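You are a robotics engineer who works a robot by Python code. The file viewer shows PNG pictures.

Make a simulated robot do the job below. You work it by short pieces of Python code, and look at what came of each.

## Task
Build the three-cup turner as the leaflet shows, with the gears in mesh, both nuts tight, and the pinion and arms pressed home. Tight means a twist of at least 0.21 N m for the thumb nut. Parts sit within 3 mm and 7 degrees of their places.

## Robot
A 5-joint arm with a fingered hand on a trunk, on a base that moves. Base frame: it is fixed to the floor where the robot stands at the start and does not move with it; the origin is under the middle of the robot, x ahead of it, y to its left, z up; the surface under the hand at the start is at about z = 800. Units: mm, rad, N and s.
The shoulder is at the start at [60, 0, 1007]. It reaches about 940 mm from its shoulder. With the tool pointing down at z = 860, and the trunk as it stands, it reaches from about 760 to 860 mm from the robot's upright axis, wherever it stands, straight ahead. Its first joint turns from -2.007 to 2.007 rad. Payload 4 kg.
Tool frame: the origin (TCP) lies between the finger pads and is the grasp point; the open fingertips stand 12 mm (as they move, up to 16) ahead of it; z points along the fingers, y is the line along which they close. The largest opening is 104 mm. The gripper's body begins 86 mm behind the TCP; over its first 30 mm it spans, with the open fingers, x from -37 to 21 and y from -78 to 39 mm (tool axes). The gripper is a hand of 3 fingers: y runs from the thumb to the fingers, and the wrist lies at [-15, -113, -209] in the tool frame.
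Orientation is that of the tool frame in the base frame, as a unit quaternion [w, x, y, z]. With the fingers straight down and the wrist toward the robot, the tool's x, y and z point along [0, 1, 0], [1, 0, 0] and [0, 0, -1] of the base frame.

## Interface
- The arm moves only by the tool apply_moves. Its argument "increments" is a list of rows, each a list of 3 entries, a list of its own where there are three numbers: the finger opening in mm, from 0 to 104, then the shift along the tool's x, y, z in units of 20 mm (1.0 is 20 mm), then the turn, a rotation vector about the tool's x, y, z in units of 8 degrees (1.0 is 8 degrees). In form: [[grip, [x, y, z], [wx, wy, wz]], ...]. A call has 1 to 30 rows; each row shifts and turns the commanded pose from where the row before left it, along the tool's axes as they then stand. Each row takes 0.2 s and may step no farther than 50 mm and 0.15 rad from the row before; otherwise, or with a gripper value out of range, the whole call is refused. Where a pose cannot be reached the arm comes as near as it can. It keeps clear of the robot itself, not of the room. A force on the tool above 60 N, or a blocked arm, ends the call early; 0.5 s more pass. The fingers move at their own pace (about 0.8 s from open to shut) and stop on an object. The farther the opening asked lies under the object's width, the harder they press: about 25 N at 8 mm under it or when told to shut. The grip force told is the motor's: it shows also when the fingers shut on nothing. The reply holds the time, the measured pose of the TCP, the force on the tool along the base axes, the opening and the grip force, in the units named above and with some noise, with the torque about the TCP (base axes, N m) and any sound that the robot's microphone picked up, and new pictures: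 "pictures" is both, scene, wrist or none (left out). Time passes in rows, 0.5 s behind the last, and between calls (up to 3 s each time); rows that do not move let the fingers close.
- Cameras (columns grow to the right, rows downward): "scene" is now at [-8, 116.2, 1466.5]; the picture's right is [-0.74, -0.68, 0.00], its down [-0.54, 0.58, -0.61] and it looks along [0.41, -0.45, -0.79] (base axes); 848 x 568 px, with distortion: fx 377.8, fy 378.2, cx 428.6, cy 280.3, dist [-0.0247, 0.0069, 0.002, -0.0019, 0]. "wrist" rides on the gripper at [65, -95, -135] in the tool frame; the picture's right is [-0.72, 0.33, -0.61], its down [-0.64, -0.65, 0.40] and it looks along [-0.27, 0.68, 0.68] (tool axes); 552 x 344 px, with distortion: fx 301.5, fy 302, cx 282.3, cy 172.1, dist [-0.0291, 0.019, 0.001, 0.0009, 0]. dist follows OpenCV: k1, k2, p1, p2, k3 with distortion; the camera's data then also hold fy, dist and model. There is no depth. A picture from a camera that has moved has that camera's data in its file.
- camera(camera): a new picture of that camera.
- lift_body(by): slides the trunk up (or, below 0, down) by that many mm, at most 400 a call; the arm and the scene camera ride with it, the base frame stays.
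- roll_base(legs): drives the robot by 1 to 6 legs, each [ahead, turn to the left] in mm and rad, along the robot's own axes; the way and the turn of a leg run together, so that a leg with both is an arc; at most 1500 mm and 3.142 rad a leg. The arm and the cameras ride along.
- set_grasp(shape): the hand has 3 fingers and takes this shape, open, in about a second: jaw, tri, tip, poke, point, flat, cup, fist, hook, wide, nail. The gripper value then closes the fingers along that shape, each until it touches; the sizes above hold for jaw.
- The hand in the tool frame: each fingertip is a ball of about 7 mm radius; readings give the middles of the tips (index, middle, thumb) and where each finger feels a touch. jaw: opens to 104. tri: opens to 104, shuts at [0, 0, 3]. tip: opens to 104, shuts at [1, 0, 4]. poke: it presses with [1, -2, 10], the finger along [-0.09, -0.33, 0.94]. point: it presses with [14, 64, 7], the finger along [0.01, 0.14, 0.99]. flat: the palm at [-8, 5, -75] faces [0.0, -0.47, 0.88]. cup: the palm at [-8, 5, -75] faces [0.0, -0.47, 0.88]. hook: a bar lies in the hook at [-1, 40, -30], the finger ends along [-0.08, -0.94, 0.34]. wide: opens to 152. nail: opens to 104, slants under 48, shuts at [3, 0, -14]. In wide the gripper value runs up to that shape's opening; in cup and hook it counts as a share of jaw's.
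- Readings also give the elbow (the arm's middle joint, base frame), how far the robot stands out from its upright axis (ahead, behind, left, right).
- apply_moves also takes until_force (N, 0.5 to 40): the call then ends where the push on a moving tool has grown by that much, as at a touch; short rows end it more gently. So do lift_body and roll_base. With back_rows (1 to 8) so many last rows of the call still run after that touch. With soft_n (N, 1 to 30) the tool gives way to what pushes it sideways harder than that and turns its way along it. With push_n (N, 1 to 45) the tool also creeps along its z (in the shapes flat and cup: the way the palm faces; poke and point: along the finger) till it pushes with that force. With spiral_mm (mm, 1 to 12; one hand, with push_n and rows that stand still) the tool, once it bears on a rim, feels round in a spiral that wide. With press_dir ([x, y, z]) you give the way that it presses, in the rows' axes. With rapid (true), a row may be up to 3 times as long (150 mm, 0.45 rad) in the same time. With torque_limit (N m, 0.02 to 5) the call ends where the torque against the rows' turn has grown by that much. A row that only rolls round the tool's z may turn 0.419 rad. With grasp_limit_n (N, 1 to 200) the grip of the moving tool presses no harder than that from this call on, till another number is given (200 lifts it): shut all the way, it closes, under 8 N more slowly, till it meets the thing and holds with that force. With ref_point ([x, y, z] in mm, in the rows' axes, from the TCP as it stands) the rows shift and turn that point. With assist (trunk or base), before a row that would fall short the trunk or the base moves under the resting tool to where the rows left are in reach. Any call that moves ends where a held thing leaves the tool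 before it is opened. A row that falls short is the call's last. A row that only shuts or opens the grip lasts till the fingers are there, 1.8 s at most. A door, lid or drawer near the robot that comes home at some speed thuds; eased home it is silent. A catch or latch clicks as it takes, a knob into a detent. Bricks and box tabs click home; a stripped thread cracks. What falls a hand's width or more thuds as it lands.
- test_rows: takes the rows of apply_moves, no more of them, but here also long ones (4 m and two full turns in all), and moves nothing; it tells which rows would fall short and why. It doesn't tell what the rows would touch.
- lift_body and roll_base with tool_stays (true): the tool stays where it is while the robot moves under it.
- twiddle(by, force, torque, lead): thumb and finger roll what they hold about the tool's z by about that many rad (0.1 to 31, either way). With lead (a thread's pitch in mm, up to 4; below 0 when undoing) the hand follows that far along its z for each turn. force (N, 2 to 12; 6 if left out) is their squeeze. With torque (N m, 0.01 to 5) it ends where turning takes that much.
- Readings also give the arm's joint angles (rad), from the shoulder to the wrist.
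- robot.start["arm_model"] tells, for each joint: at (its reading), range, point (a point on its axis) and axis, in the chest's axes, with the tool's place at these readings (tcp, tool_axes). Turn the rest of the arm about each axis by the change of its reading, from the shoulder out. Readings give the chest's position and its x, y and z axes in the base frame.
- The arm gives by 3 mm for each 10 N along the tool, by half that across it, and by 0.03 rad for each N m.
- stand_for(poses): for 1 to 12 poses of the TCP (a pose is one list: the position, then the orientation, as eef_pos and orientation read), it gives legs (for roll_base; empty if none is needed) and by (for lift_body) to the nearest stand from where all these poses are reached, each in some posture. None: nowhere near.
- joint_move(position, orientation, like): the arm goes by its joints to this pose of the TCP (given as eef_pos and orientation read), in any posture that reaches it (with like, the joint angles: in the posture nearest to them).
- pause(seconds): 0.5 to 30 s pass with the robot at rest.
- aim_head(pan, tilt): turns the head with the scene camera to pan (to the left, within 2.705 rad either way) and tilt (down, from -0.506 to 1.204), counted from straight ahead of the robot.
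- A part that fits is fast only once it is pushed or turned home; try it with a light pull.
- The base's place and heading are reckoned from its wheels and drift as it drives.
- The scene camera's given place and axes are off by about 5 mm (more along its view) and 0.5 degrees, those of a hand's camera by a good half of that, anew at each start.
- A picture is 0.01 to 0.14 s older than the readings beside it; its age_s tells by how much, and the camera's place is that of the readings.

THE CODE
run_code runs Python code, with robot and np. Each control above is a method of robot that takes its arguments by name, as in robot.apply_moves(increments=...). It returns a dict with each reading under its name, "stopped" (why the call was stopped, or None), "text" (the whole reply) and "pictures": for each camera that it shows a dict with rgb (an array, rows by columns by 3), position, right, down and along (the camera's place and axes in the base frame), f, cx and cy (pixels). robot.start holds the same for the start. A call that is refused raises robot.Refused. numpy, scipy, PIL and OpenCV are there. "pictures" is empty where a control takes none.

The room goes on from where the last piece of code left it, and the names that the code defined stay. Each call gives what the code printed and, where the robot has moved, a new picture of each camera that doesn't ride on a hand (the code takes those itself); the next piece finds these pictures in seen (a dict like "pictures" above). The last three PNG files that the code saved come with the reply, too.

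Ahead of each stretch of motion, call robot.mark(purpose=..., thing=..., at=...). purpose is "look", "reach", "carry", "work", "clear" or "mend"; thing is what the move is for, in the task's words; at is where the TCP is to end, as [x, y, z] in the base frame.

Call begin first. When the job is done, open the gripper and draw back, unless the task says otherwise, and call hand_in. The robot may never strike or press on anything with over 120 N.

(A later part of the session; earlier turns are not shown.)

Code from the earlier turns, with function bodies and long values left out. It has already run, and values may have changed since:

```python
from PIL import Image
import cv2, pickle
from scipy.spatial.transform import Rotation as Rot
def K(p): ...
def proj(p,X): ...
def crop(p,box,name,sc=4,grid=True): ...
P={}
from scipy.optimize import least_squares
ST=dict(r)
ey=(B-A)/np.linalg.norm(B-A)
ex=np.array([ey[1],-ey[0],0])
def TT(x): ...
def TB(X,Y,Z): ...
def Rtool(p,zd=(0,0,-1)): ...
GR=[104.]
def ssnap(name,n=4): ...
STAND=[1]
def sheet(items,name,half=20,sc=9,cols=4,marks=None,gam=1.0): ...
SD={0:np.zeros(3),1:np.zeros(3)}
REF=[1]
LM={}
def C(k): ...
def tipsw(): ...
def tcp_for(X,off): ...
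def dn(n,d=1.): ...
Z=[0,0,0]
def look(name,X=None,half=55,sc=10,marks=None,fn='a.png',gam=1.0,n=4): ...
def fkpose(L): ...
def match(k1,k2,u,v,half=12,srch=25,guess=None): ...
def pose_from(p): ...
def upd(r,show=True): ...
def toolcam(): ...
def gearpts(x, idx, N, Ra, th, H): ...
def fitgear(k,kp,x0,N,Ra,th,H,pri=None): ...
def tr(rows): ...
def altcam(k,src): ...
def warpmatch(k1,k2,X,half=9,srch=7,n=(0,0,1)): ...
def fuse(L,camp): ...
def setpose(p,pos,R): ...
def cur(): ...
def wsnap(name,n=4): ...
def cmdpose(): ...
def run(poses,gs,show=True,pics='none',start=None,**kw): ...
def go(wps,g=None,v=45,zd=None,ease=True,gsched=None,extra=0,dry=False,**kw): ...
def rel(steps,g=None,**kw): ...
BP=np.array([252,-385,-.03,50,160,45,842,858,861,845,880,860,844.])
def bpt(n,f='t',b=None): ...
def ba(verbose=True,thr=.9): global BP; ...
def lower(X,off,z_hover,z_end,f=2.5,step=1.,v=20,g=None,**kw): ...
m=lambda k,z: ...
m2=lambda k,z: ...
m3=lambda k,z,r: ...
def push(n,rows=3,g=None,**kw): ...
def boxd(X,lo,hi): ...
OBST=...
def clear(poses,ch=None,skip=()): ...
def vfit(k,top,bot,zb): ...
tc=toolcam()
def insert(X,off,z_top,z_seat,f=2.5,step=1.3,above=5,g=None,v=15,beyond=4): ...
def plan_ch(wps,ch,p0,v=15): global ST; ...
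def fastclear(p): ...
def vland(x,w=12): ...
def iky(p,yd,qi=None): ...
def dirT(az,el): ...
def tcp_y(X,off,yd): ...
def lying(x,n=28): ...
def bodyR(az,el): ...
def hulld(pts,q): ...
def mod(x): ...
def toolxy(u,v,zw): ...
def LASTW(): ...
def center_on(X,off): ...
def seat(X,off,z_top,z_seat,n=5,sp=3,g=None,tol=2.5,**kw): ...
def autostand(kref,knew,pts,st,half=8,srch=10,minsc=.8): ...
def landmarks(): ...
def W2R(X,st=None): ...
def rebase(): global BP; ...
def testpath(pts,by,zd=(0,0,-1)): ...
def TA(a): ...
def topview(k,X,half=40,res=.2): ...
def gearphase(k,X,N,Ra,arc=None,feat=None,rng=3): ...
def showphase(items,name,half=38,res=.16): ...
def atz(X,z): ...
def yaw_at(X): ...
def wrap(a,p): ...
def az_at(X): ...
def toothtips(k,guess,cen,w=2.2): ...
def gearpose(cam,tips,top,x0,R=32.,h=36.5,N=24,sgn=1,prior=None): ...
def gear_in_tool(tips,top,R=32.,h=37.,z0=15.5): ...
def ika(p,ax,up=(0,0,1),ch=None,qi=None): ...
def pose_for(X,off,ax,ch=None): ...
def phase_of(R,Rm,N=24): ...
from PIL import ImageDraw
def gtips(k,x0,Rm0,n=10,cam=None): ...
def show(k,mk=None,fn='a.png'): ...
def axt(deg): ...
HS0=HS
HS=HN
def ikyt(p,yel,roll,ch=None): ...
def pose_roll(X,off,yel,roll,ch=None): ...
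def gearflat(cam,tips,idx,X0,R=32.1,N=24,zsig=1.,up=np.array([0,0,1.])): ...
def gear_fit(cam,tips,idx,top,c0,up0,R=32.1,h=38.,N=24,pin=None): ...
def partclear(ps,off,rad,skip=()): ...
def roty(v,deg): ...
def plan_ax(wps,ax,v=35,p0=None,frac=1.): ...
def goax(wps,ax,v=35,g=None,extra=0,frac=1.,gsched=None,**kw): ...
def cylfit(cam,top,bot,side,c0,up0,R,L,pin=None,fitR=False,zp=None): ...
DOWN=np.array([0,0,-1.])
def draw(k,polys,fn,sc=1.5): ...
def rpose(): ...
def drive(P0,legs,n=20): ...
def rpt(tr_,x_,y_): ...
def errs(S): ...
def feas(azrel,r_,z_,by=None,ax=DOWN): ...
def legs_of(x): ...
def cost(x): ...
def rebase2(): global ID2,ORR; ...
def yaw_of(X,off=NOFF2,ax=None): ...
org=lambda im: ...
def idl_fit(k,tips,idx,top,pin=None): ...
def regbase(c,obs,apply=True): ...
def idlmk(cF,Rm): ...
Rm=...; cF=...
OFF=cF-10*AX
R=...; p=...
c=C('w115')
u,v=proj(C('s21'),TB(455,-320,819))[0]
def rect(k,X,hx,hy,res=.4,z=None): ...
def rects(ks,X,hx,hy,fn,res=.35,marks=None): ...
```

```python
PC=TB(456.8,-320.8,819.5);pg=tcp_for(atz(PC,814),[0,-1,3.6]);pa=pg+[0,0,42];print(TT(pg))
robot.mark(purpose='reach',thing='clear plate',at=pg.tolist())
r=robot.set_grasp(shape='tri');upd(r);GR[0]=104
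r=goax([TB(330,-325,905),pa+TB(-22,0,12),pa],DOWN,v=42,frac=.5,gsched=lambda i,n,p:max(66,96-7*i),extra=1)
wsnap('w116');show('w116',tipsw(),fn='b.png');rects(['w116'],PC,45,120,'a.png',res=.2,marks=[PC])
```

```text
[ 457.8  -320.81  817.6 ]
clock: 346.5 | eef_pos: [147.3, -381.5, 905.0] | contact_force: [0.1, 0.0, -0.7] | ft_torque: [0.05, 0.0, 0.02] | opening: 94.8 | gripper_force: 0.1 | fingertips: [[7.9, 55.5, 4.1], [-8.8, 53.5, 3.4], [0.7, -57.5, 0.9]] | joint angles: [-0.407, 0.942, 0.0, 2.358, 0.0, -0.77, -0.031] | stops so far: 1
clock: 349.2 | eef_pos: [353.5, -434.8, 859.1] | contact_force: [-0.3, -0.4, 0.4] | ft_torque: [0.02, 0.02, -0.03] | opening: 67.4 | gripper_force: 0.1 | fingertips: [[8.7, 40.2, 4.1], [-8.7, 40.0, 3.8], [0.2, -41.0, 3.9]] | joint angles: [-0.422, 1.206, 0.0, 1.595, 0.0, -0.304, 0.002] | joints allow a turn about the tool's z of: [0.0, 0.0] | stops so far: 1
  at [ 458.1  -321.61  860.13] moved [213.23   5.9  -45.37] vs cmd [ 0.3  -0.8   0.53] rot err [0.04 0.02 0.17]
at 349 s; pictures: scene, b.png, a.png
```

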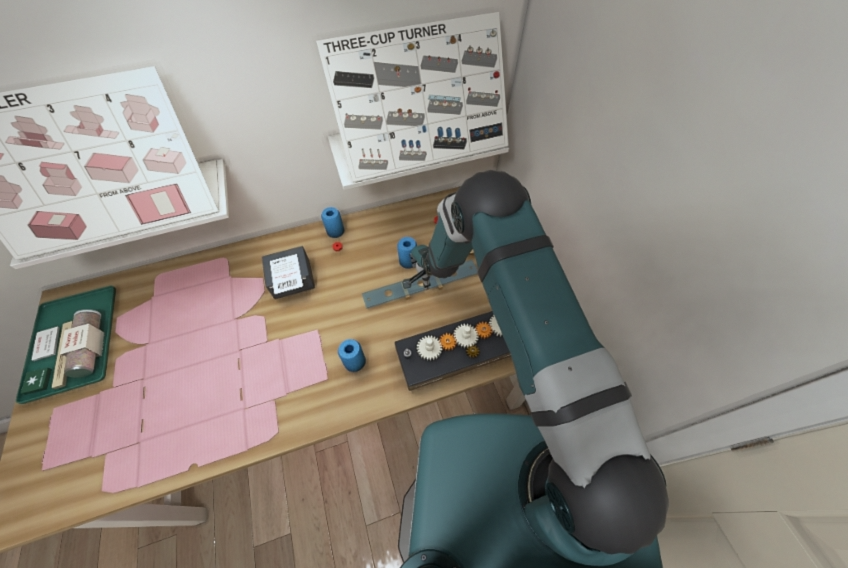

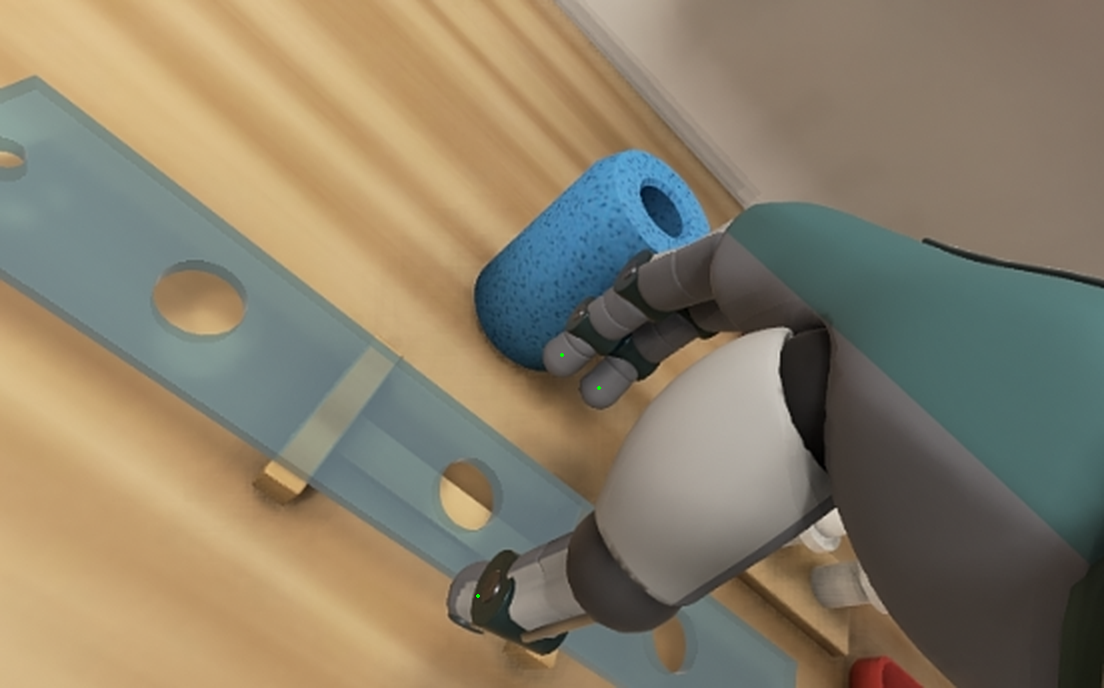

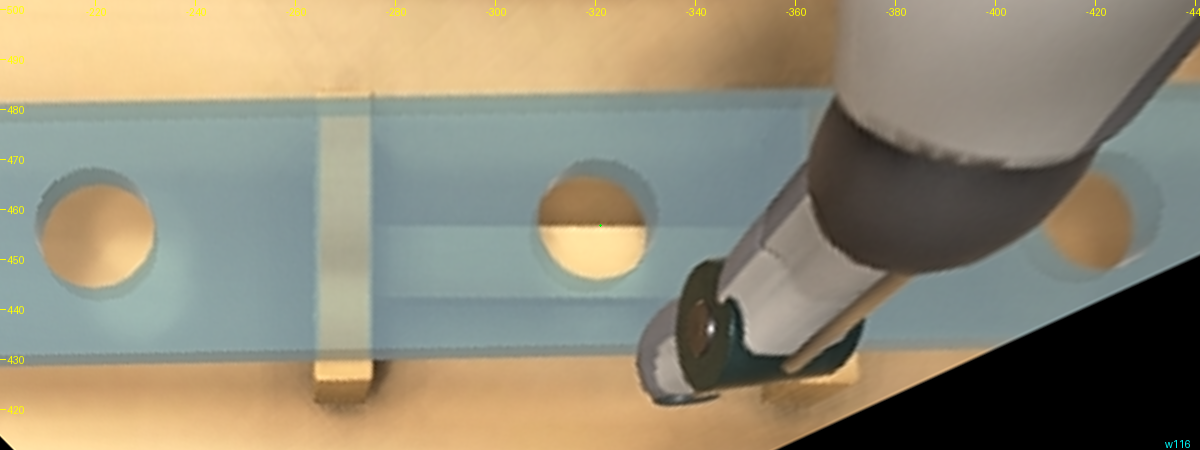

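```python
import inspect
for k,v in OBST.items(): print(k,np.round(v[0]),np.round(v[1]))
for k,v in LM.items(): print(k,TT(np.array(v,float)).round(1))
print(ex,ey,BP)
print(ST.keys())
print({k:ST[k] for k in ST if k not in('pictures','text')})
print(PC,TT(pg),GR,STAND,REF,SD)
print(HS,HS0)
print(list(P.keys()))
show('s21',None,'a.png');show('w116',None,'b.png')
```

```text
shelfR [ 623. -624. 1084.] [ 844. -176. 1400.]
shelfL [ 615.   97. 1084.] [ 833.  920. 1400.]
brR [ 750. -226. 1010.] [ 840. -191. 1090.]
wallB [ 809. -875.  700.] [ 889.  925. 2000.]
wallR [   1. -888.  700.] [ 901. -723. 2000.]
foam1 [ 527. -338.  800.] [ 583. -282.  887.]
foam2 [ 720. -151.  800.] [776. -95. 887.]
foam3 [ 264. -110.  800.] [322. -52. 888.]
arms [ 536. -531.  800.] [ 561. -406.  934.]
box [548. -25. 800.] [663.  97. 872.]
base [ 166. -553.  800.] [ 301. -191.  846.]
sL [ 240. -220.  800.] [ 253. -207.  884.]
sR [ 235. -539.  800.] [ 253. -521.  884.]
gM [ 238. -378.  800.] [ 251. -365.  896.]
gL [ 239. -278.  800.] [ 252. -265.  896.]
plate [ 429. -498.  800.] [ 483. -140.  820.]
gR [ 237. -478.  800.] [ 250. -465.  896.]
gLh [ 236. -281.  800.] [ 255. -262.  877.]
gLd [ 216. -300.  800.] [ 274. -242.  858.]
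gMh [ 235. -381.  800.] [ 254. -362.  877.]
gMd [ 216. -401.  800.] [ 274. -343.  858.]
gRh [ 234. -481.  800.] [ 253. -462.  877.]
gRd [ 215. -501.  800.] [ 273. -443.  858.]
pinion [ 638.9 -270.7  816.8]
g1top [ 761.9 -269.2  846.1]
sp2 [ 675.2 -324.4  818.7]
nutL [ 677.3 -116.5  813.2]
orR [ 240.  -597.1  815.8]
plHR [ 456.8 -479.5  816. ]
plBR [ 455.9 -419.9  817.7]
foam1 [ 554.1 -310.1  887.3]
foam2 [ 746.8 -123.2  885.9]
baseFR [ 292.2 -548.4  843.8]
baseNR [ 170.4 -548.   842.9]
shelfFL [ 620.1 -179.2 1094.1]
shelfFLb [ 617.2 -177.2 1085. ]
bushR [ 705.9 -524.3  814.8]
nutR [ 676.3 -455.1  812.8]
arm1 [ 544.8 -419.3  934.1]
sp1 [571.6 -85.7 818.7]
bushL [684.4 151.9 817.9]
plBM [ 456.8 -319.7  816.8]
g3top [442.2 -74.6 846. ]
g2top [720.  -39.3 846. ]
foam3 [292.5 -80.4 887. ]
bush3 [189.1 -21.  815. ]
idl2 [215.9  91.1 817. ]
[ 0.96 -0.27  0.  ] [ 0.27  0.96 -0.  ] [ 246.1  -371.94   -0.     50.14  158.45   45.53  845.28  858.48  861.45  846.41  883.01  861.82  846.33]
dict_keys(['stopped', 'text', 'clock', 'eef_pos', 'orientation', 'contact_force', 'ft_torque', 'opening', 'gripper_force', 'shape', 'fingertips', 'joint angles', 'elbow', "joints allow a turn about the tool's z of", 'trunk travel left (down, up)', 'robot x, y, heading', 'stands out', 'chest position', 'chest axes', 'head pan, tilt', 'stops so far', 'pictures'])
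{'stopped': None, 'clock': 349.2, 'eef_pos': [353.5, -434.8, 859.1], 'orientation': [0.0, 0.8, 0.6, 0.0], 'contact_force': [-0.3, -0.4, 0.4], 'ft_torque': [0.02, 0.02, -0.03], 'opening': 67.4, 'gripper_force': 0.1, 'shape': 'tri', 'fingertips': [[8.7, 40.2, 4.1], [-8.7, 40.0, 3.8], [0.2, -41.0, 3.9]], 'joint angles': [-0.422, 1.206, 0.0, 1.595, 0.0, -0.304, 0.002], 'elbow': [92.7, -373.2, 1390.6], "joints allow a turn about the tool's z of": [0.0, 0.0], 'trunk travel left (down, up)': [-818.0, 172.0], 'robot x, y, heading': [-273.3, -245.0, -0.703], 'stands out': [669.0, 286.0, 326.0, 326.0], 'chest position': [-270.7, -243.2, 1305.6], 'chest axes': [[0.7611, -0.6486, 0.0], [0.6486, 0.7611, -0.0002], [0.0001, 0.0001, 1.0]], 'head pan, tilt': [0.099, 0.998], 'stops so far': 1}
[ 352.09 -433.14  819.5 ] [ 457.8  -320.81  817.6 ] [66.0] [3] [3] {0: array([-12.5 ,  12.7 ,  -6.81]), 1: array([-12.83,  11.1 ,  20.79]), 2: array([-12.53,  10.22,  22.3 ]), 3: array([0., 0., 0.])}
[([2, 18, -14], 8), ([2, -19, -14], 8), ([3, 30, -24], 9), ([0, -43, -24], 14), ([3, 42, -48], 12), ([-9, 40, -62], 14), ([0, -45, -55], 18), ([-5, 30, -85], 20), ([-8, 15, -100], 28), ([-8, -20, -100], 30), ([-8, -50, -110], 30), ([-12, -50, -140], 36), ([-15, -80, -170], 36), ([-15, -113, -209], 38), ([65, -95, -135], 22), ([30, -85, -150], 14)] [([0, 0, -8], 14), ([0, 35, -30], 16), ([0, -35, -30], 14), ([0, 45, -60], 20), ([0, -40, -60], 20), ([-8, 15, -100], 28), ([-8, -20, -100], 30), ([-8, -50, -110], 30), ([-12, -50, -140], 36), ([-15, -80, -170], 36), ([-15, -113, -209], 38), ([65, -95, -135], 22), ([30, -85, -150], 14)]
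['s0', 'w0', 's1', 's2', 'w1', 's3', 'w2', 's4', 'w3', 'w3b', 'w4', 'w4b', 'w5', 'w6', 'w7', 'w8', 'w9', 'w10', 'w11', 's5', 'w12', 's6', 'w13', 'w14', 'w15', 'w16', 'w17', 'w18', 'w19', 'w20', 'w21', 'w22', 'w23', 'w24', 'w25', 's7', 'w26', 'w27', 'w28', 'w29', 's8a', 's8', 'w30', 'w31', 'w32', 'w33', 'w34', 'w35', 'w36', 's9', 'w37', 'w38', 'w39', 'w40', 'w41', 'w42', 'w43', 'w44', 'w45', 'w46', 'w47', 'w48', 's10', 's11', 'w49', 'w50', 'w51', 'w52', 'w53', 's12', 'w54', 'w55', 'w56', 'w57', 'w58', 'w59', 'w60', 'w61', 'w62', 'w63', 's13', 'w64', 'w65', 'w66', 's14', 'w67', 'w68', 'w69', 'w70', 'w71', 'w72', 'w73', 'w74', 'w75', 'w76', 'w77', 'w78', 'w79', 'w80', 'w81', 'w82', 'w83', 'w84', 's15', 'w85', 'w86', 'w87', 'w88', 'w89', 'w90', 'w91', 'w92', 'w93', 'w94', 'w95', 'w96', 'w97', 'w98', 's16', 's17', 's18', 's19', 's20', 'w99', 'w100', 'w101', 'w102', 'w103', 'w104', 'w105', 'w106', 'w107', 'w108', 'w109', 'w110', 'w111', 'w112', 'w113', 'w114', 'w115', 's21', 'w116']
at 349 s; pictures: a.png, b.png
```

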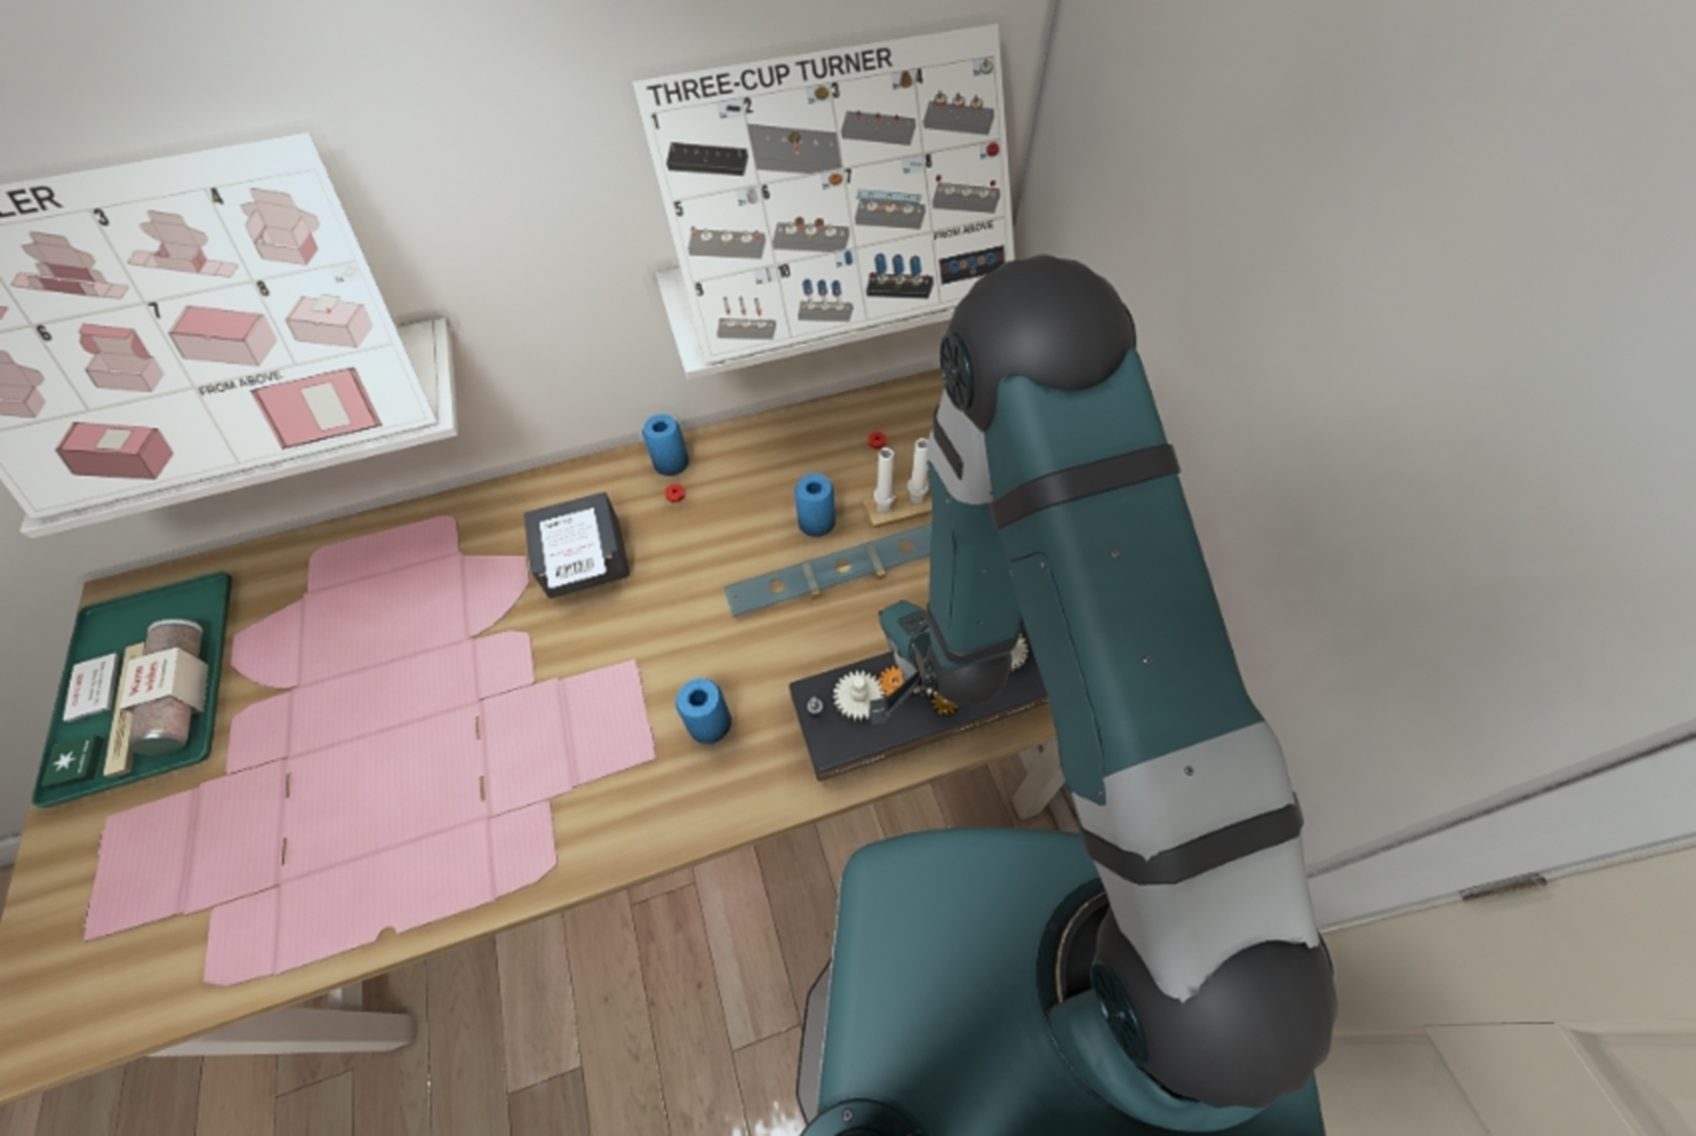

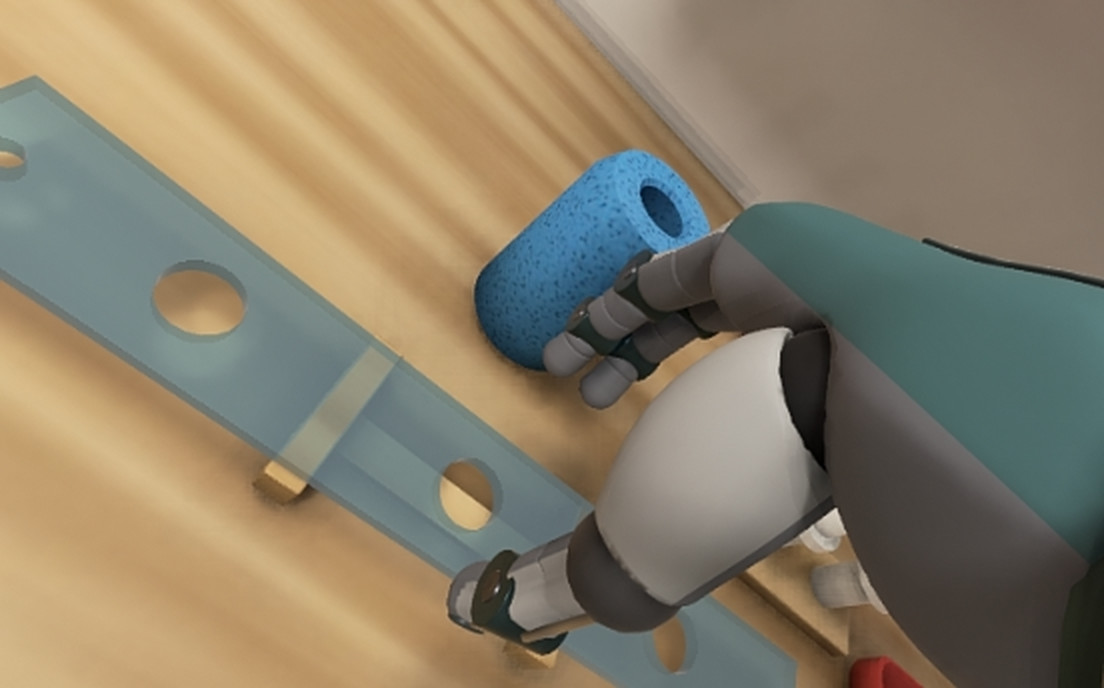

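```python
pg=TB(457.5,-320.7,818.3)
robot.mark(purpose='reach',thing='clear plate',at=[float(x) for x in pg])
r=go([pg],g=62,v=6,until_force=3)
print(TT(cur()[0]),[TT(t).round(1) for t in tipsw()])
wsnap('w117');show('w117',list(tipsw())+[TB(457.3+dx,-320.5+dy,819.5) for dx in(-25,0,25) for dy in (0,50,100,158)],'a.png')
```

```text
clock: 351.5 | eef_pos: [353.6, -432.5, 818.3] | contact_force: [0.2, -0.1, -0.2] | ft_torque: [0.01, -0.01, 0.03] | opening: 62.5 | gripper_force: 0.1 | fingertips: [[8.9, 38.0, 3.7], [-9.6, 38.0, 3.7], [0.2, -38.9, 2.7]] | joint angles: [-0.426, 1.321, 0.0, 1.506, 0.0, -0.328, 0.003] | joints allow a turn about the tool's z of: [0.0, 0.0] | stops so far: 1
  at [ 457.31 -320.38  818.12] moved [ -0.78   1.23 -42.01] vs cmd [-0.19  0.32 -0.18] rot err [0.13 0.11 0.12] 
[ 457.31 -320.38  818.12] [array([ 495.4, -311.8,  814.4]), array([ 495.2, -330.2,  814.3]), array([ 418.4, -319.9,  815.5])]
at 352 s; pictures: scene, a.png
```

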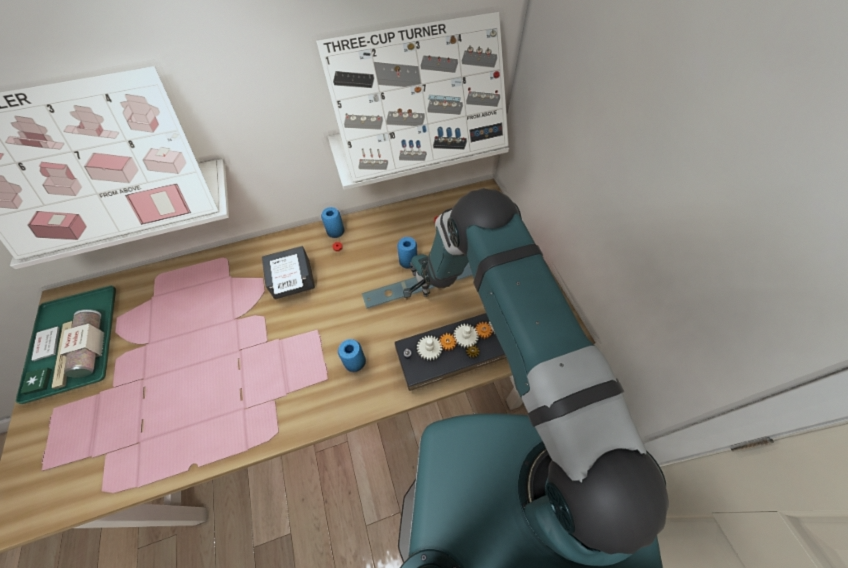

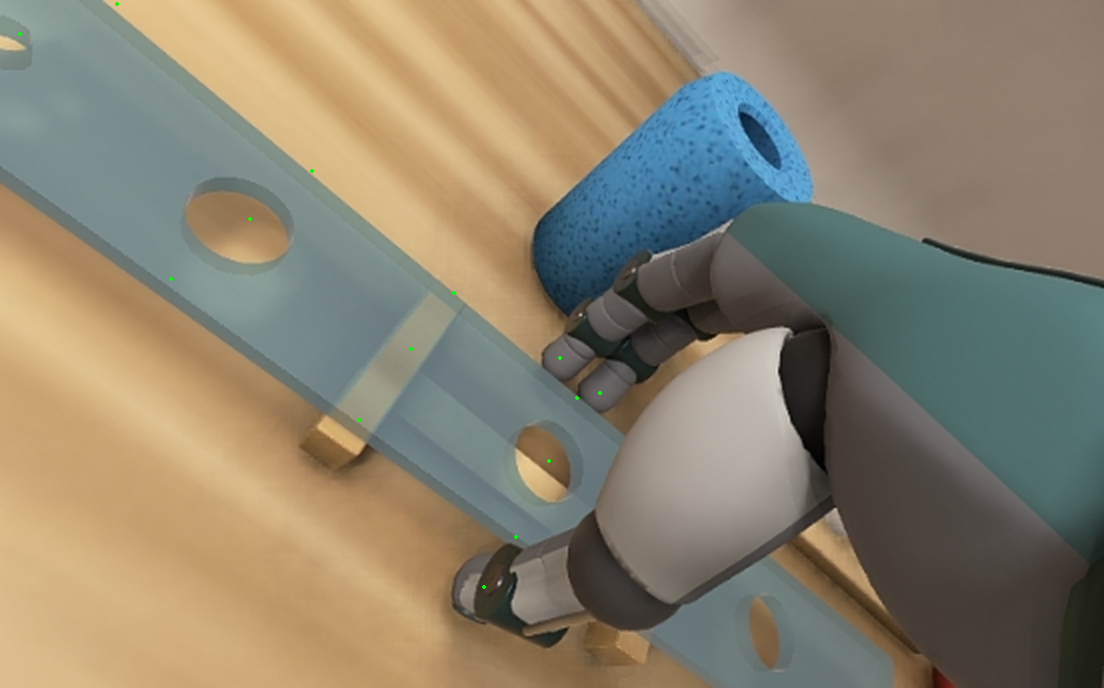

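```python
def ring(c,r,n=24): return np.array([np.array(c)+r*np.array([np.cos(a),np.sin(a),0]) for a in np.linspace(0,2*np.pi,n,endpoint=False)])
it=[]
for k in ['w116','w117']:
    for dy in (0,100):
        X=TB(457.3-dy*np.sin(np.radians(.7)),-320.5+dy,819.5);u,v=proj(C(k),X)[0]
        it.append((k,u,v,proj(C(k),np.r_[ring(X,11.75),ring(X-[0,0,5],11.75)])))
sheet(it,'a.png',half=36,sc=7)
```

```text
at 352 s; pictures: none, as the robot has not moved
```

View /tmp

```text
4.0K	/tmp
```

```python
sheet(it,'c.png',half=36,sc=7,cols=2)
```

```text
at 352 s; pictures: c.png
```

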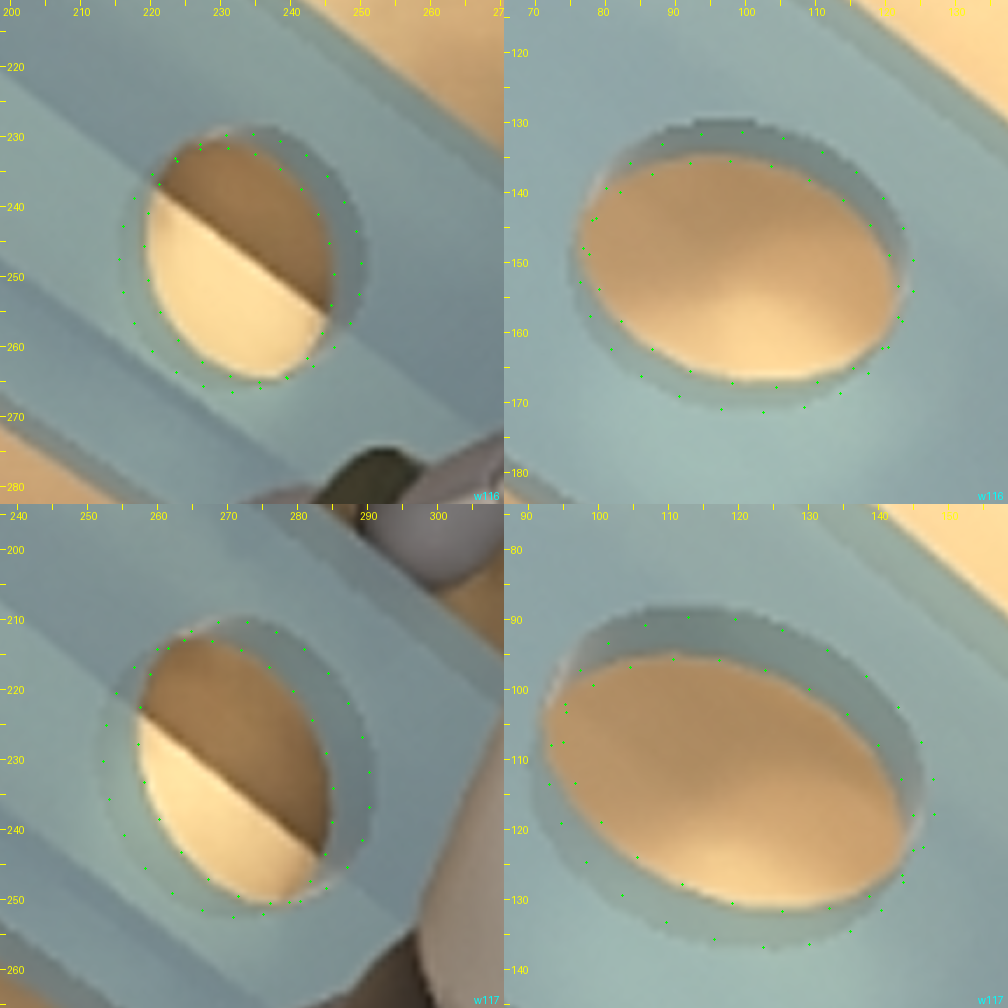

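```python
r=robot.apply_moves(increments=[[36,Z,Z]]*2,grasp_limit_n=12);upd(r);GR[0]=36
print(r['text'][:1200])
print(TT(cur()[0]),[TT(t).round(1) for t in tipsw()])
wsnap('w118');show('w118',list(tipsw())+[TB(457.3+dx,-320.5+dy,819.5) for dx in(-25,0,25) for dy in (0,50,100,158)],'a.png')
```

```text
clock: 352.8 | eef_pos: [353.8, -432.5, 818.1] | contact_force: [0.8, 0.8, -0.6] | mean force: [0.17, 0.06, -0.02] | ft_torque: [0.0, 0.02, -0.03] | opening: 35.8 | gripper_force: 8.3 | fingertips: [[8.6, 23.7, 3.1], [-8.6, 19.9, 2.2], [0.2, -25.8, 1.8]] | touch: [[10.4, 27.8, -11.9], [-9.5, 29.9, -11.9], [0.4, -20.6, 0.1]] | joint angles: [-0.426, 1.321, 0.0, 1.506, 0.0, -0.328, 0.002] | joints allow a turn about the tool's z of: [0.0, 0.0] | stops so far: 1
clock: 352.8
eef_pos: [353.8, -432.5, 818.1]
orientation: [-0.001, 0.8, 0.6, 0.001]
contact_force: [0.8, 0.8, -0.6]
mean force: [0.17, 0.06, -0.02]
ft_torque: [0.0, 0.02, -0.03]
opening: 35.8
gripper_force: 8.3
shape: tri
fingertips: [[8.6, 23.7, 3.1], [-8.6, 19.9, 2.2], [0.2, -25.8, 1.8]]
touch: [[10.4, 27.8, -11.9], [-9.5, 29.9, -11.9], [0.4, -20.6, 0.1]]
joint angles: [-0.426, 1.321, 0.0, 1.506, 0.0, -0.328, 0.002]
elbow: [103.3, -372.8, 1352.5]
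joints allow a turn about the tool's z of: [0.0, 0.0]
trunk travel left (down, up): [-818.0, 172.0]
robot x, y, heading: [-273.3, -245.0, -0.703]
stands out: [659.0, 286.0, 326.0, 326.0]
chest position: [-270.5, -243.2, 1305.6]
chest axes: [[0.7611, -0.6486, -0.0002], [0.6486, 0.7611, -0.0002], [0.0003, 0.0001, 1.0]]
head pan, tilt: [0.099, 0.998]
stops so far: 1
[ 457.42 -320.4   817.99] [array([ 481.2, -312. ,  814.8]), array([ 477.3, -329.1,  815.7]), array([ 431.6, -320. ,  816.2])]
at 353 s; pictures: scene, a.png
```

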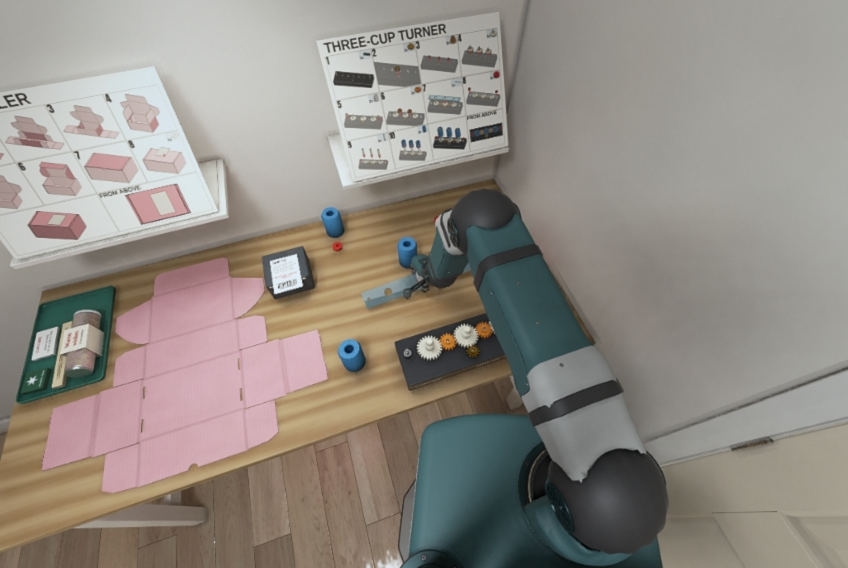

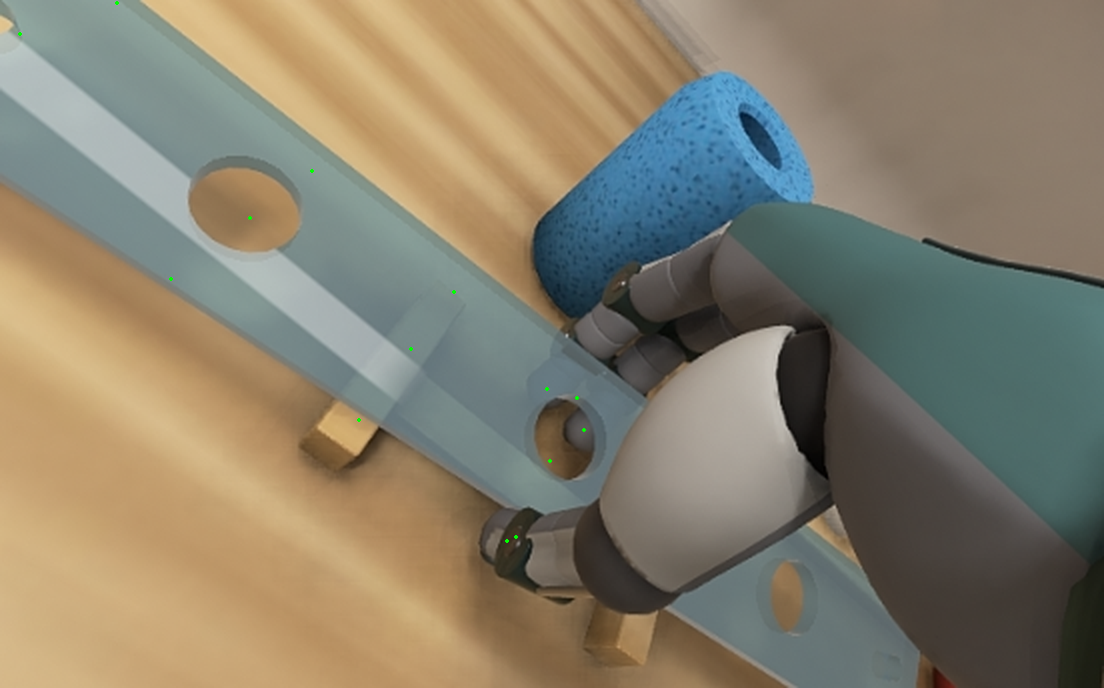

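```python
from scipy.ndimage import map_coordinates,gaussian_filter
def plate_pts(x,dim):
    # x: centre of top face (3), rotvec (3) in table axes ; dim: thickness, hole r, half width
    Rt_=np.c_[ex,ey,[0,0,1.]];R=Rt_@Rot.from_rotvec(x[3:6]).as_matrix();c=TB(*x[:3]);th,hr,hw=dim;out=[];tan=[]
    a=np.linspace(0,2*np.pi,40,endpoint=False)
    for y in (0,100.28,-100.28):
        for z in (0,-th):
            out.append(np.c_[hr*np.cos(a),y+hr*np.sin(a),z+0*a]);tan.append(np.c_[-np.sin(a),np.cos(a),0*a])
    ys=np.linspace(20,160,20)
    for xx in (hw,-hw):
        for z in (0,-th): out.append(np.c_[xx+0*ys,ys,z+0*ys]);tan.append(np.c_[0*ys,1+0*ys,0*ys])
    idx=np.concatenate([[i]*len(o) for i,o in enumerate(out)])
    return c+np.concatenate(out)@R.T,np.concatenate(tan)@R.T,idx
def plate_edges(k,x,dim,srch=2.5,use=(0,1,2,3,6,7,8,9)):
    c=C(k);X,T,idx=plate_pts(x,dim);uv=proj(c,X);t=proj(c,X+.2*T)-uv;t/=np.linalg.norm(t,axis=1)[:,None];n=np.c_[-t[:,1],t[:,0]]
    im=gaussian_filter(P[k].get('f32',P[k]['rgb']).astype(float),(.6,.6,0));s=np.arange(-srch-.5,srch+.51,.125);obs=[]
    for i in range(len(X)):
        if idx[i] not in use or not(4<uv[i,0]<547 and 4<uv[i,1]<339): continue
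        o=uv[idx==(idx[i]^1)];
        if idx[i]<6:
            oo=np.concatenate([o+(np.roll(o,-1,0)-o)*w for w in (0,.25,.5,.75)])
            if np.linalg.norm(oo-uv[i],axis=1).min()<3: continue
        pts=uv[i]+s[:,None]*n[i];pr=np.array([map_coordinates(im[...,ch],[pts[:,1],pts[:,0]],order=1) for ch in range(3)]).T
        g=np.linalg.norm(pr[8:]-pr[:-8],axis=1);j=g.argmax()
        if g[j]<4 or j==0 or j==len(g)-1: continue
        w=np.clip(g-.6*g[j],0,None)*(abs(np.arange(len(g))-j)<10);sj=(w*s[4:-4]).sum()/w.sum()
        obs.append((i,uv[i]+sj*n[i],n[i]))
    return obs
def plate_fit(ks,x0,dim0,fitdim=True,wrot=(0,0,0),it=4,use=(0,1,2,3,6,7,8,9),srch=2.5):
    x=np.array(x0,float);dim=np.array(dim0,float)
    for t_ in range(it):
        OB={k:plate_edges(k,x,dim,srch if t_<2 else 1.5,use) for k in ks};cs={k:C(k) for k in ks}
        def f(v):
            X,_,_=plate_pts(v[:6],v[6:]);r=[]
            for k in ks:
                ii=[o[0] for o in OB[k]];r.append(((proj(cs[k],X[ii])-np.array([o[1] for o in OB[k]]))*np.array([o[2] for o in OB[k]])).sum(1)/.3)
            return np.r_[np.concatenate(r),v[3:6]*np.array(wrot),(v[6:]-dim0)*(.1 if fitdim else 1e3)]
        o=least_squares(f,np.r_[x,dim],loss='cauchy');x,dim=o.x[:6],o.x[6:]
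    print(ks,'pos',x[:3].round(2),'rot deg',np.degrees(x[3:]).round(2),'dim',dim.round(2),'n',len(o.fun),'med res',np.median(abs(o.fun))*.3)
    return x,dim
x0=[457.3,-320.5,819.5,0,0,np.radians(.7)]
for ks in (['w116'],['w117'],['w116','w117']):
    xa,da=plate_fit(ks,x0,[5.7,12,25],wrot=(3000,3000,0))
xb,db=plate_fit(['w117'],x0,[5.7,12,25])
draw('w117',[(plate_pts(xa,da)[0],(0,255,0))],'b.png',sc=3)
```

```text
['w116'] pos [ 457.56 -320.05  820.57] rot deg [-0. -0.  1.] dim [ 5.97 11.88 25.05] n 173 med res 0.083867205731918
['w117'] pos [ 457.01 -320.01  820.51] rot deg [ 0.   -0.    1.03] dim [ 6.   11.93 25.07] n 197 med res 0.08580085728629067
['w116', 'w117'] pos [ 457.31 -319.62  820.38] rot deg [-0.99  0.    0.35] dim [ 6.01 12.06 25.38] n 361 med res 0.3113087818227878
['w117'] pos [ 457.04 -320.05  820.45] rot deg [ 0.09 -0.05  1.09] dim [ 6.   11.92 25.04] n 197 med res 0.08129975297989202
at 353 s; pictures: b.png
```

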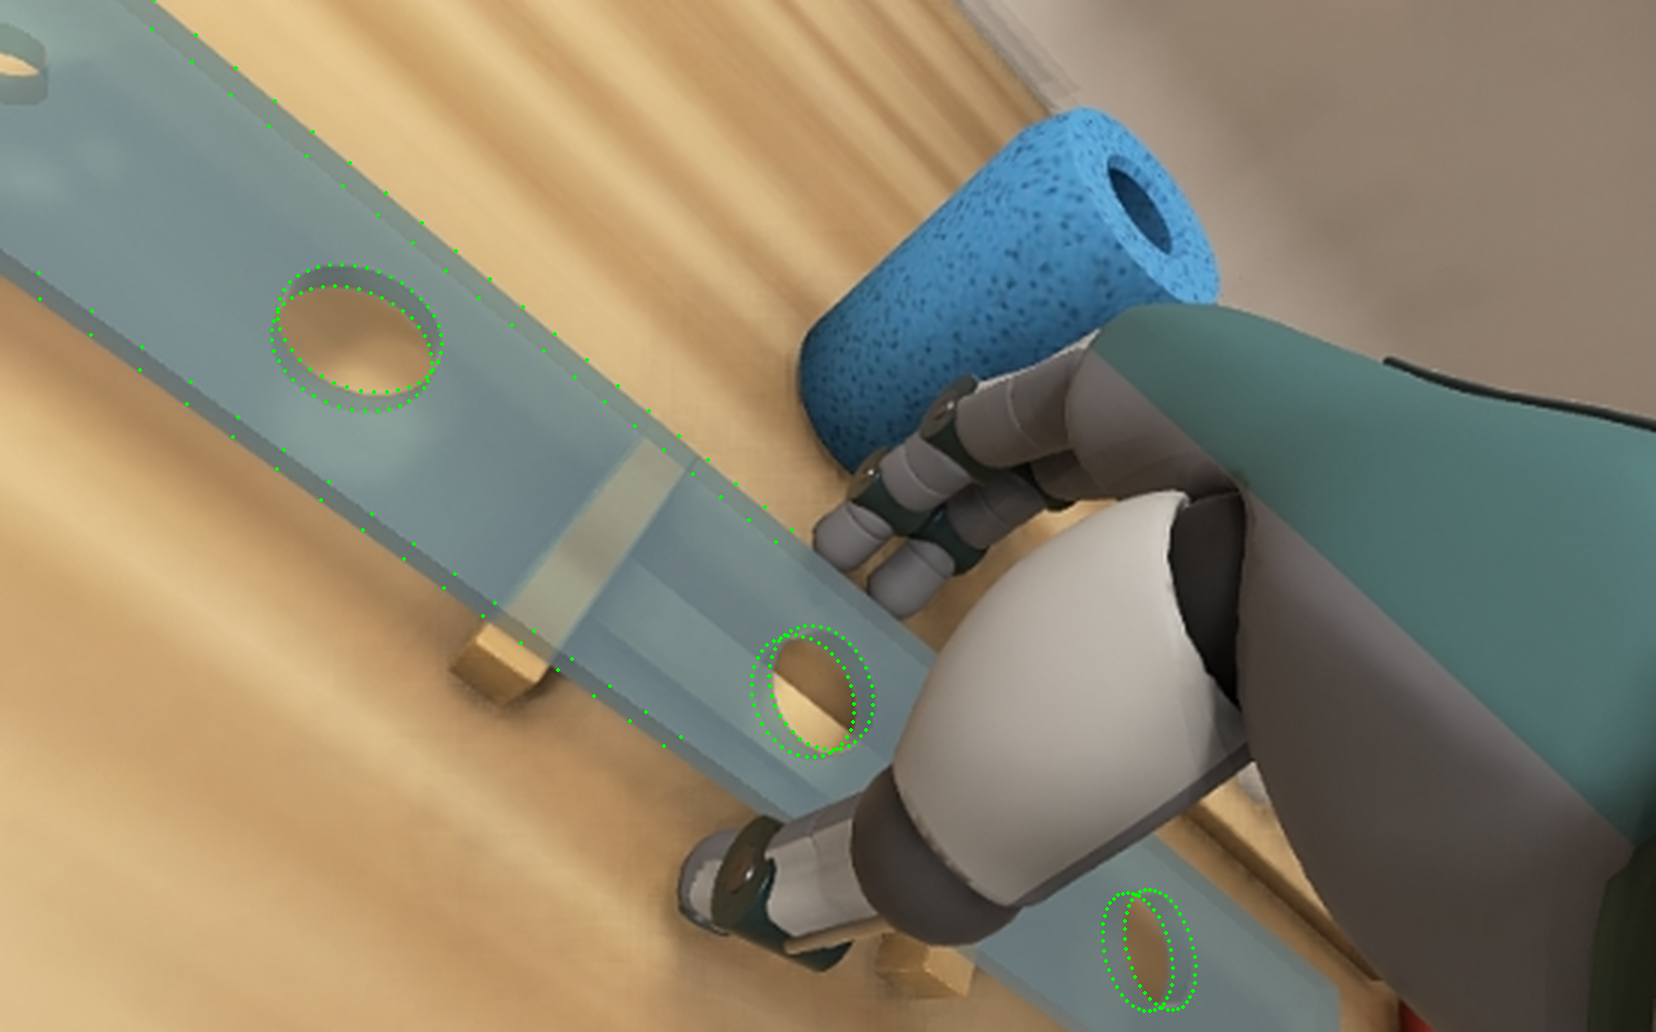

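```python
DIM=np.array([6,11.93,25.05])
# rough start from picked points
pk=[((0,0,0),(572/2,437/2)),((0,100.28,0),(247/2,203/2)),((0,-100.28,0),(793/2,595/2)),((0,0,-6),(560/2,440/2)),((0,100.28,-6),(243/2,213/2))]
Rt_=np.c_[ex,ey,[0,0,1.]]
def f(x):
    R=Rt_@Rot.from_rotvec(x[3:]).as_matrix();return np.r_[np.ravel([proj(C('w118'),TB(*x[:3])+R@np.array(a,float))[0]-np.array(uv) for a,uv in pk]),(x[4]+.25)*30]
o=least_squares(f,[457,-320,826,0,-.25,0]);print(o.x[:3],np.degrees(o.x[3:]),o.fun.round(1))
xt,dt=plate_fit(['w118'],o.x,DIM,fitdim=False,it=6,srch=4)
draw('w118',[(plate_pts(xt,dt)[0],(0,255,0))],'a.png',sc=3)
p,R=cur();Rp=Rt_@Rot.from_rotvec(xt[3:]).as_matrix()
for t in list(ST['touch'])+list(ST['fingertips']): print(t,(Rp.T@(p+R@np.array(t)-TB(*xt[:3]))).round(1))
```

```text
[ 461.92 -319.88  828.37] [  0.67 -13.92   4.7 ] [-0.1  0.1 -0.4 -0.1 -0.1  0.2  0.3 -0.4  0.4  0.2  0.2]
['w118'] pos [ 462.3  -319.58  828.05] rot deg [  0.06 -13.55   4.33] dim [ 6.   11.93 25.05] n 169 med res 0.10471765098368928
[10.4, 27.8, -11.9] [23.4  7.6 -3.7]
[-9.5, 29.9, -11.9] [ 23.8 -12.4  -4. ]
[0.4, -20.6, 0.1] [-27.1   1.7  -3.9]
[8.6, 23.7, 3.1] [ 15.8   6.3 -17.3]
[-8.6, 19.9, 2.2] [ 10.9 -10.5 -15.4]
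[0.2, -25.8, 1.8] [-32.5   2.   -4.3]
at 353 s; pictures: a.png
```

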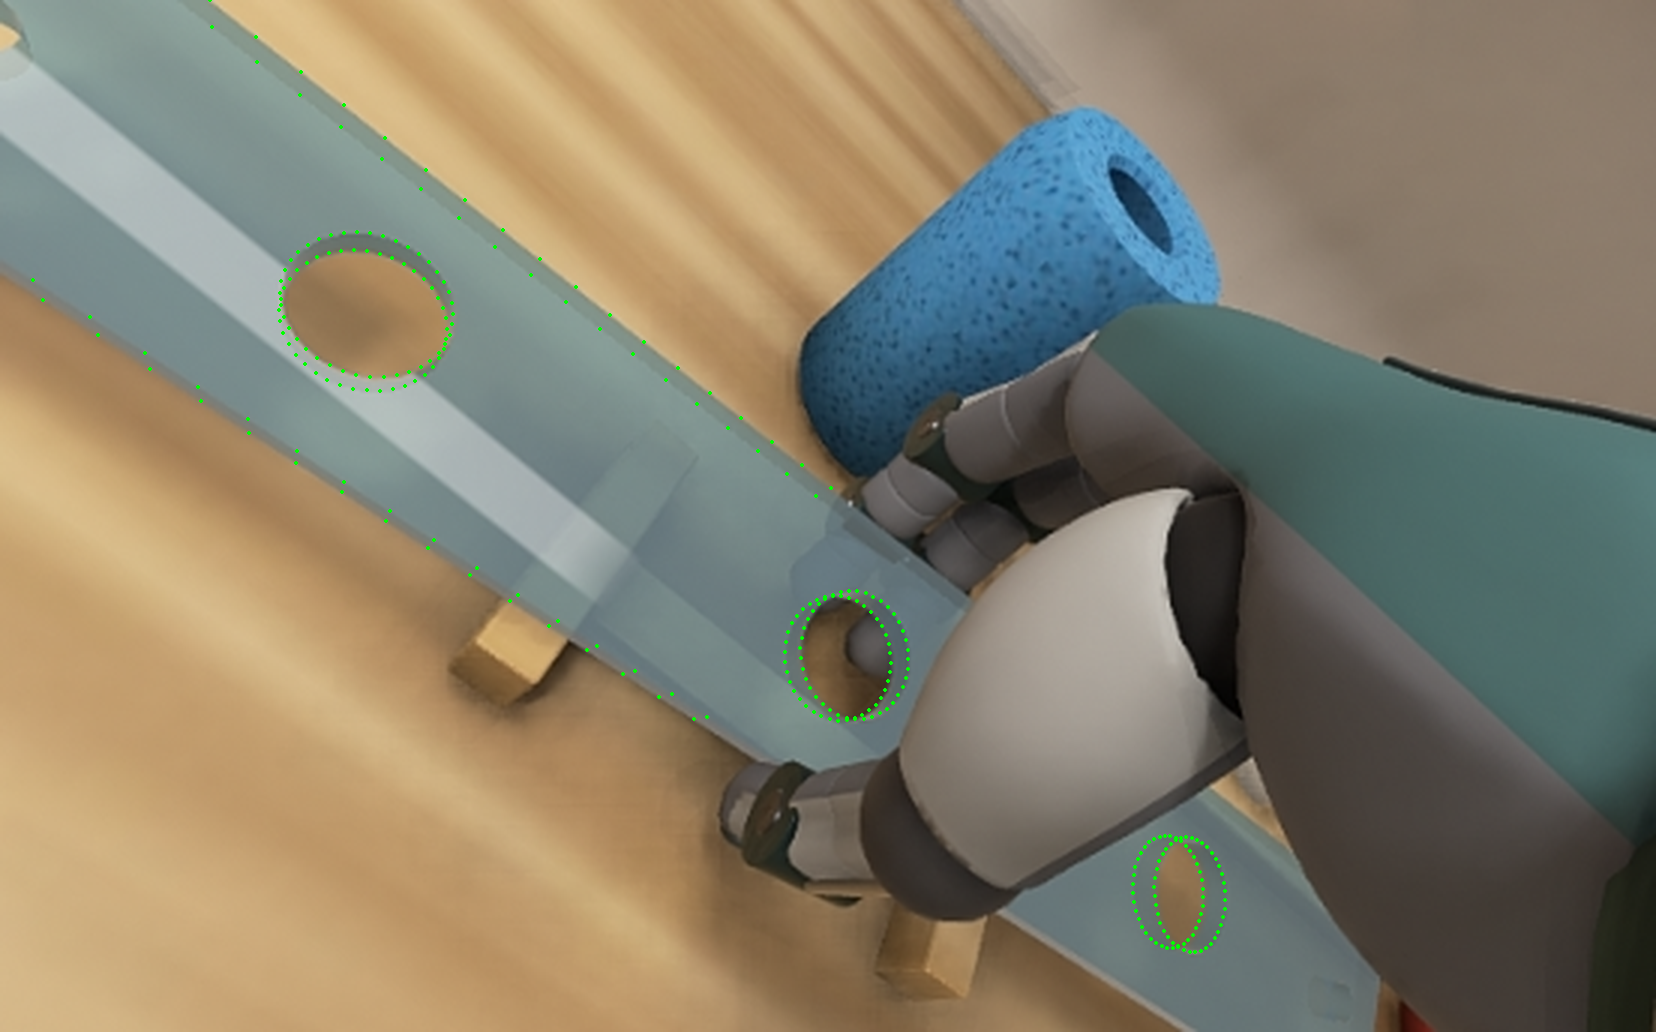

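```python
pg=TB(457.0,-320.4,822.4)
robot.mark(purpose='mend',thing='clear plate',at=[float(x) for x in pg])
st=cmdpose()[:2];print(TT(st[0]))
gs=[40,44,48,52,56,60,64,64,64]
poses=[st]*7+[((st[0]+pg)/2,Rtool((st[0]+pg)/2)),(pg,Rtool(pg))]
r=run(poses,gs,start=st)
wsnap('w119');xq,_=plate_fit(['w119'],[459,-320,820.5,0,0,np.radians(2.5)],DIM,fitdim=False,it=6,srch=5)
draw('w119',[(plate_pts(xq,DIM)[0],(0,255,0)),(tipsw(),(255,0,0))],'b.png',sc=2.5);print([TT(t).round(1) for t in tipsw()])
```

```text
[ 457.88 -320.91  818.27]
clock: 356.6 | eef_pos: [352.6, -431.9, 822.0] | contact_force: [0.0, -0.1, 0.3] | ft_torque: [-0.01, 0.01, -0.01] | opening: 63.7 | gripper_force: 0.1 | fingertips: [[7.5, 38.8, 3.7], [-8.0, 39.9, 2.7], [0.1, -39.6, 3.0]] | joint angles: [-0.426, 1.307, 0.0, 1.52, 0.0, -0.33, 0.003] | joints allow a turn about the tool's z of: [0.0, 0.0] | stops so far: 1
  at [ 456.94 -319.88  822.31] moved [-0.48  0.52  4.32] vs cmd [-0.06  0.52 -0.09] rot err [0.04 0.14 0.12] 
['w119'] pos [ 460.25 -320.01  820.13] rot deg [ 0.05 -0.11  4.47] dim [ 6.   11.93 25.05] n 196 med res 0.07567027482037068
[array([ 495.8, -312.6,  818.6]), array([ 496.8, -328.1,  819.6]), array([ 417.3, -319.5,  819.3])]
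at 357 s; pictures: scene, b.png
```

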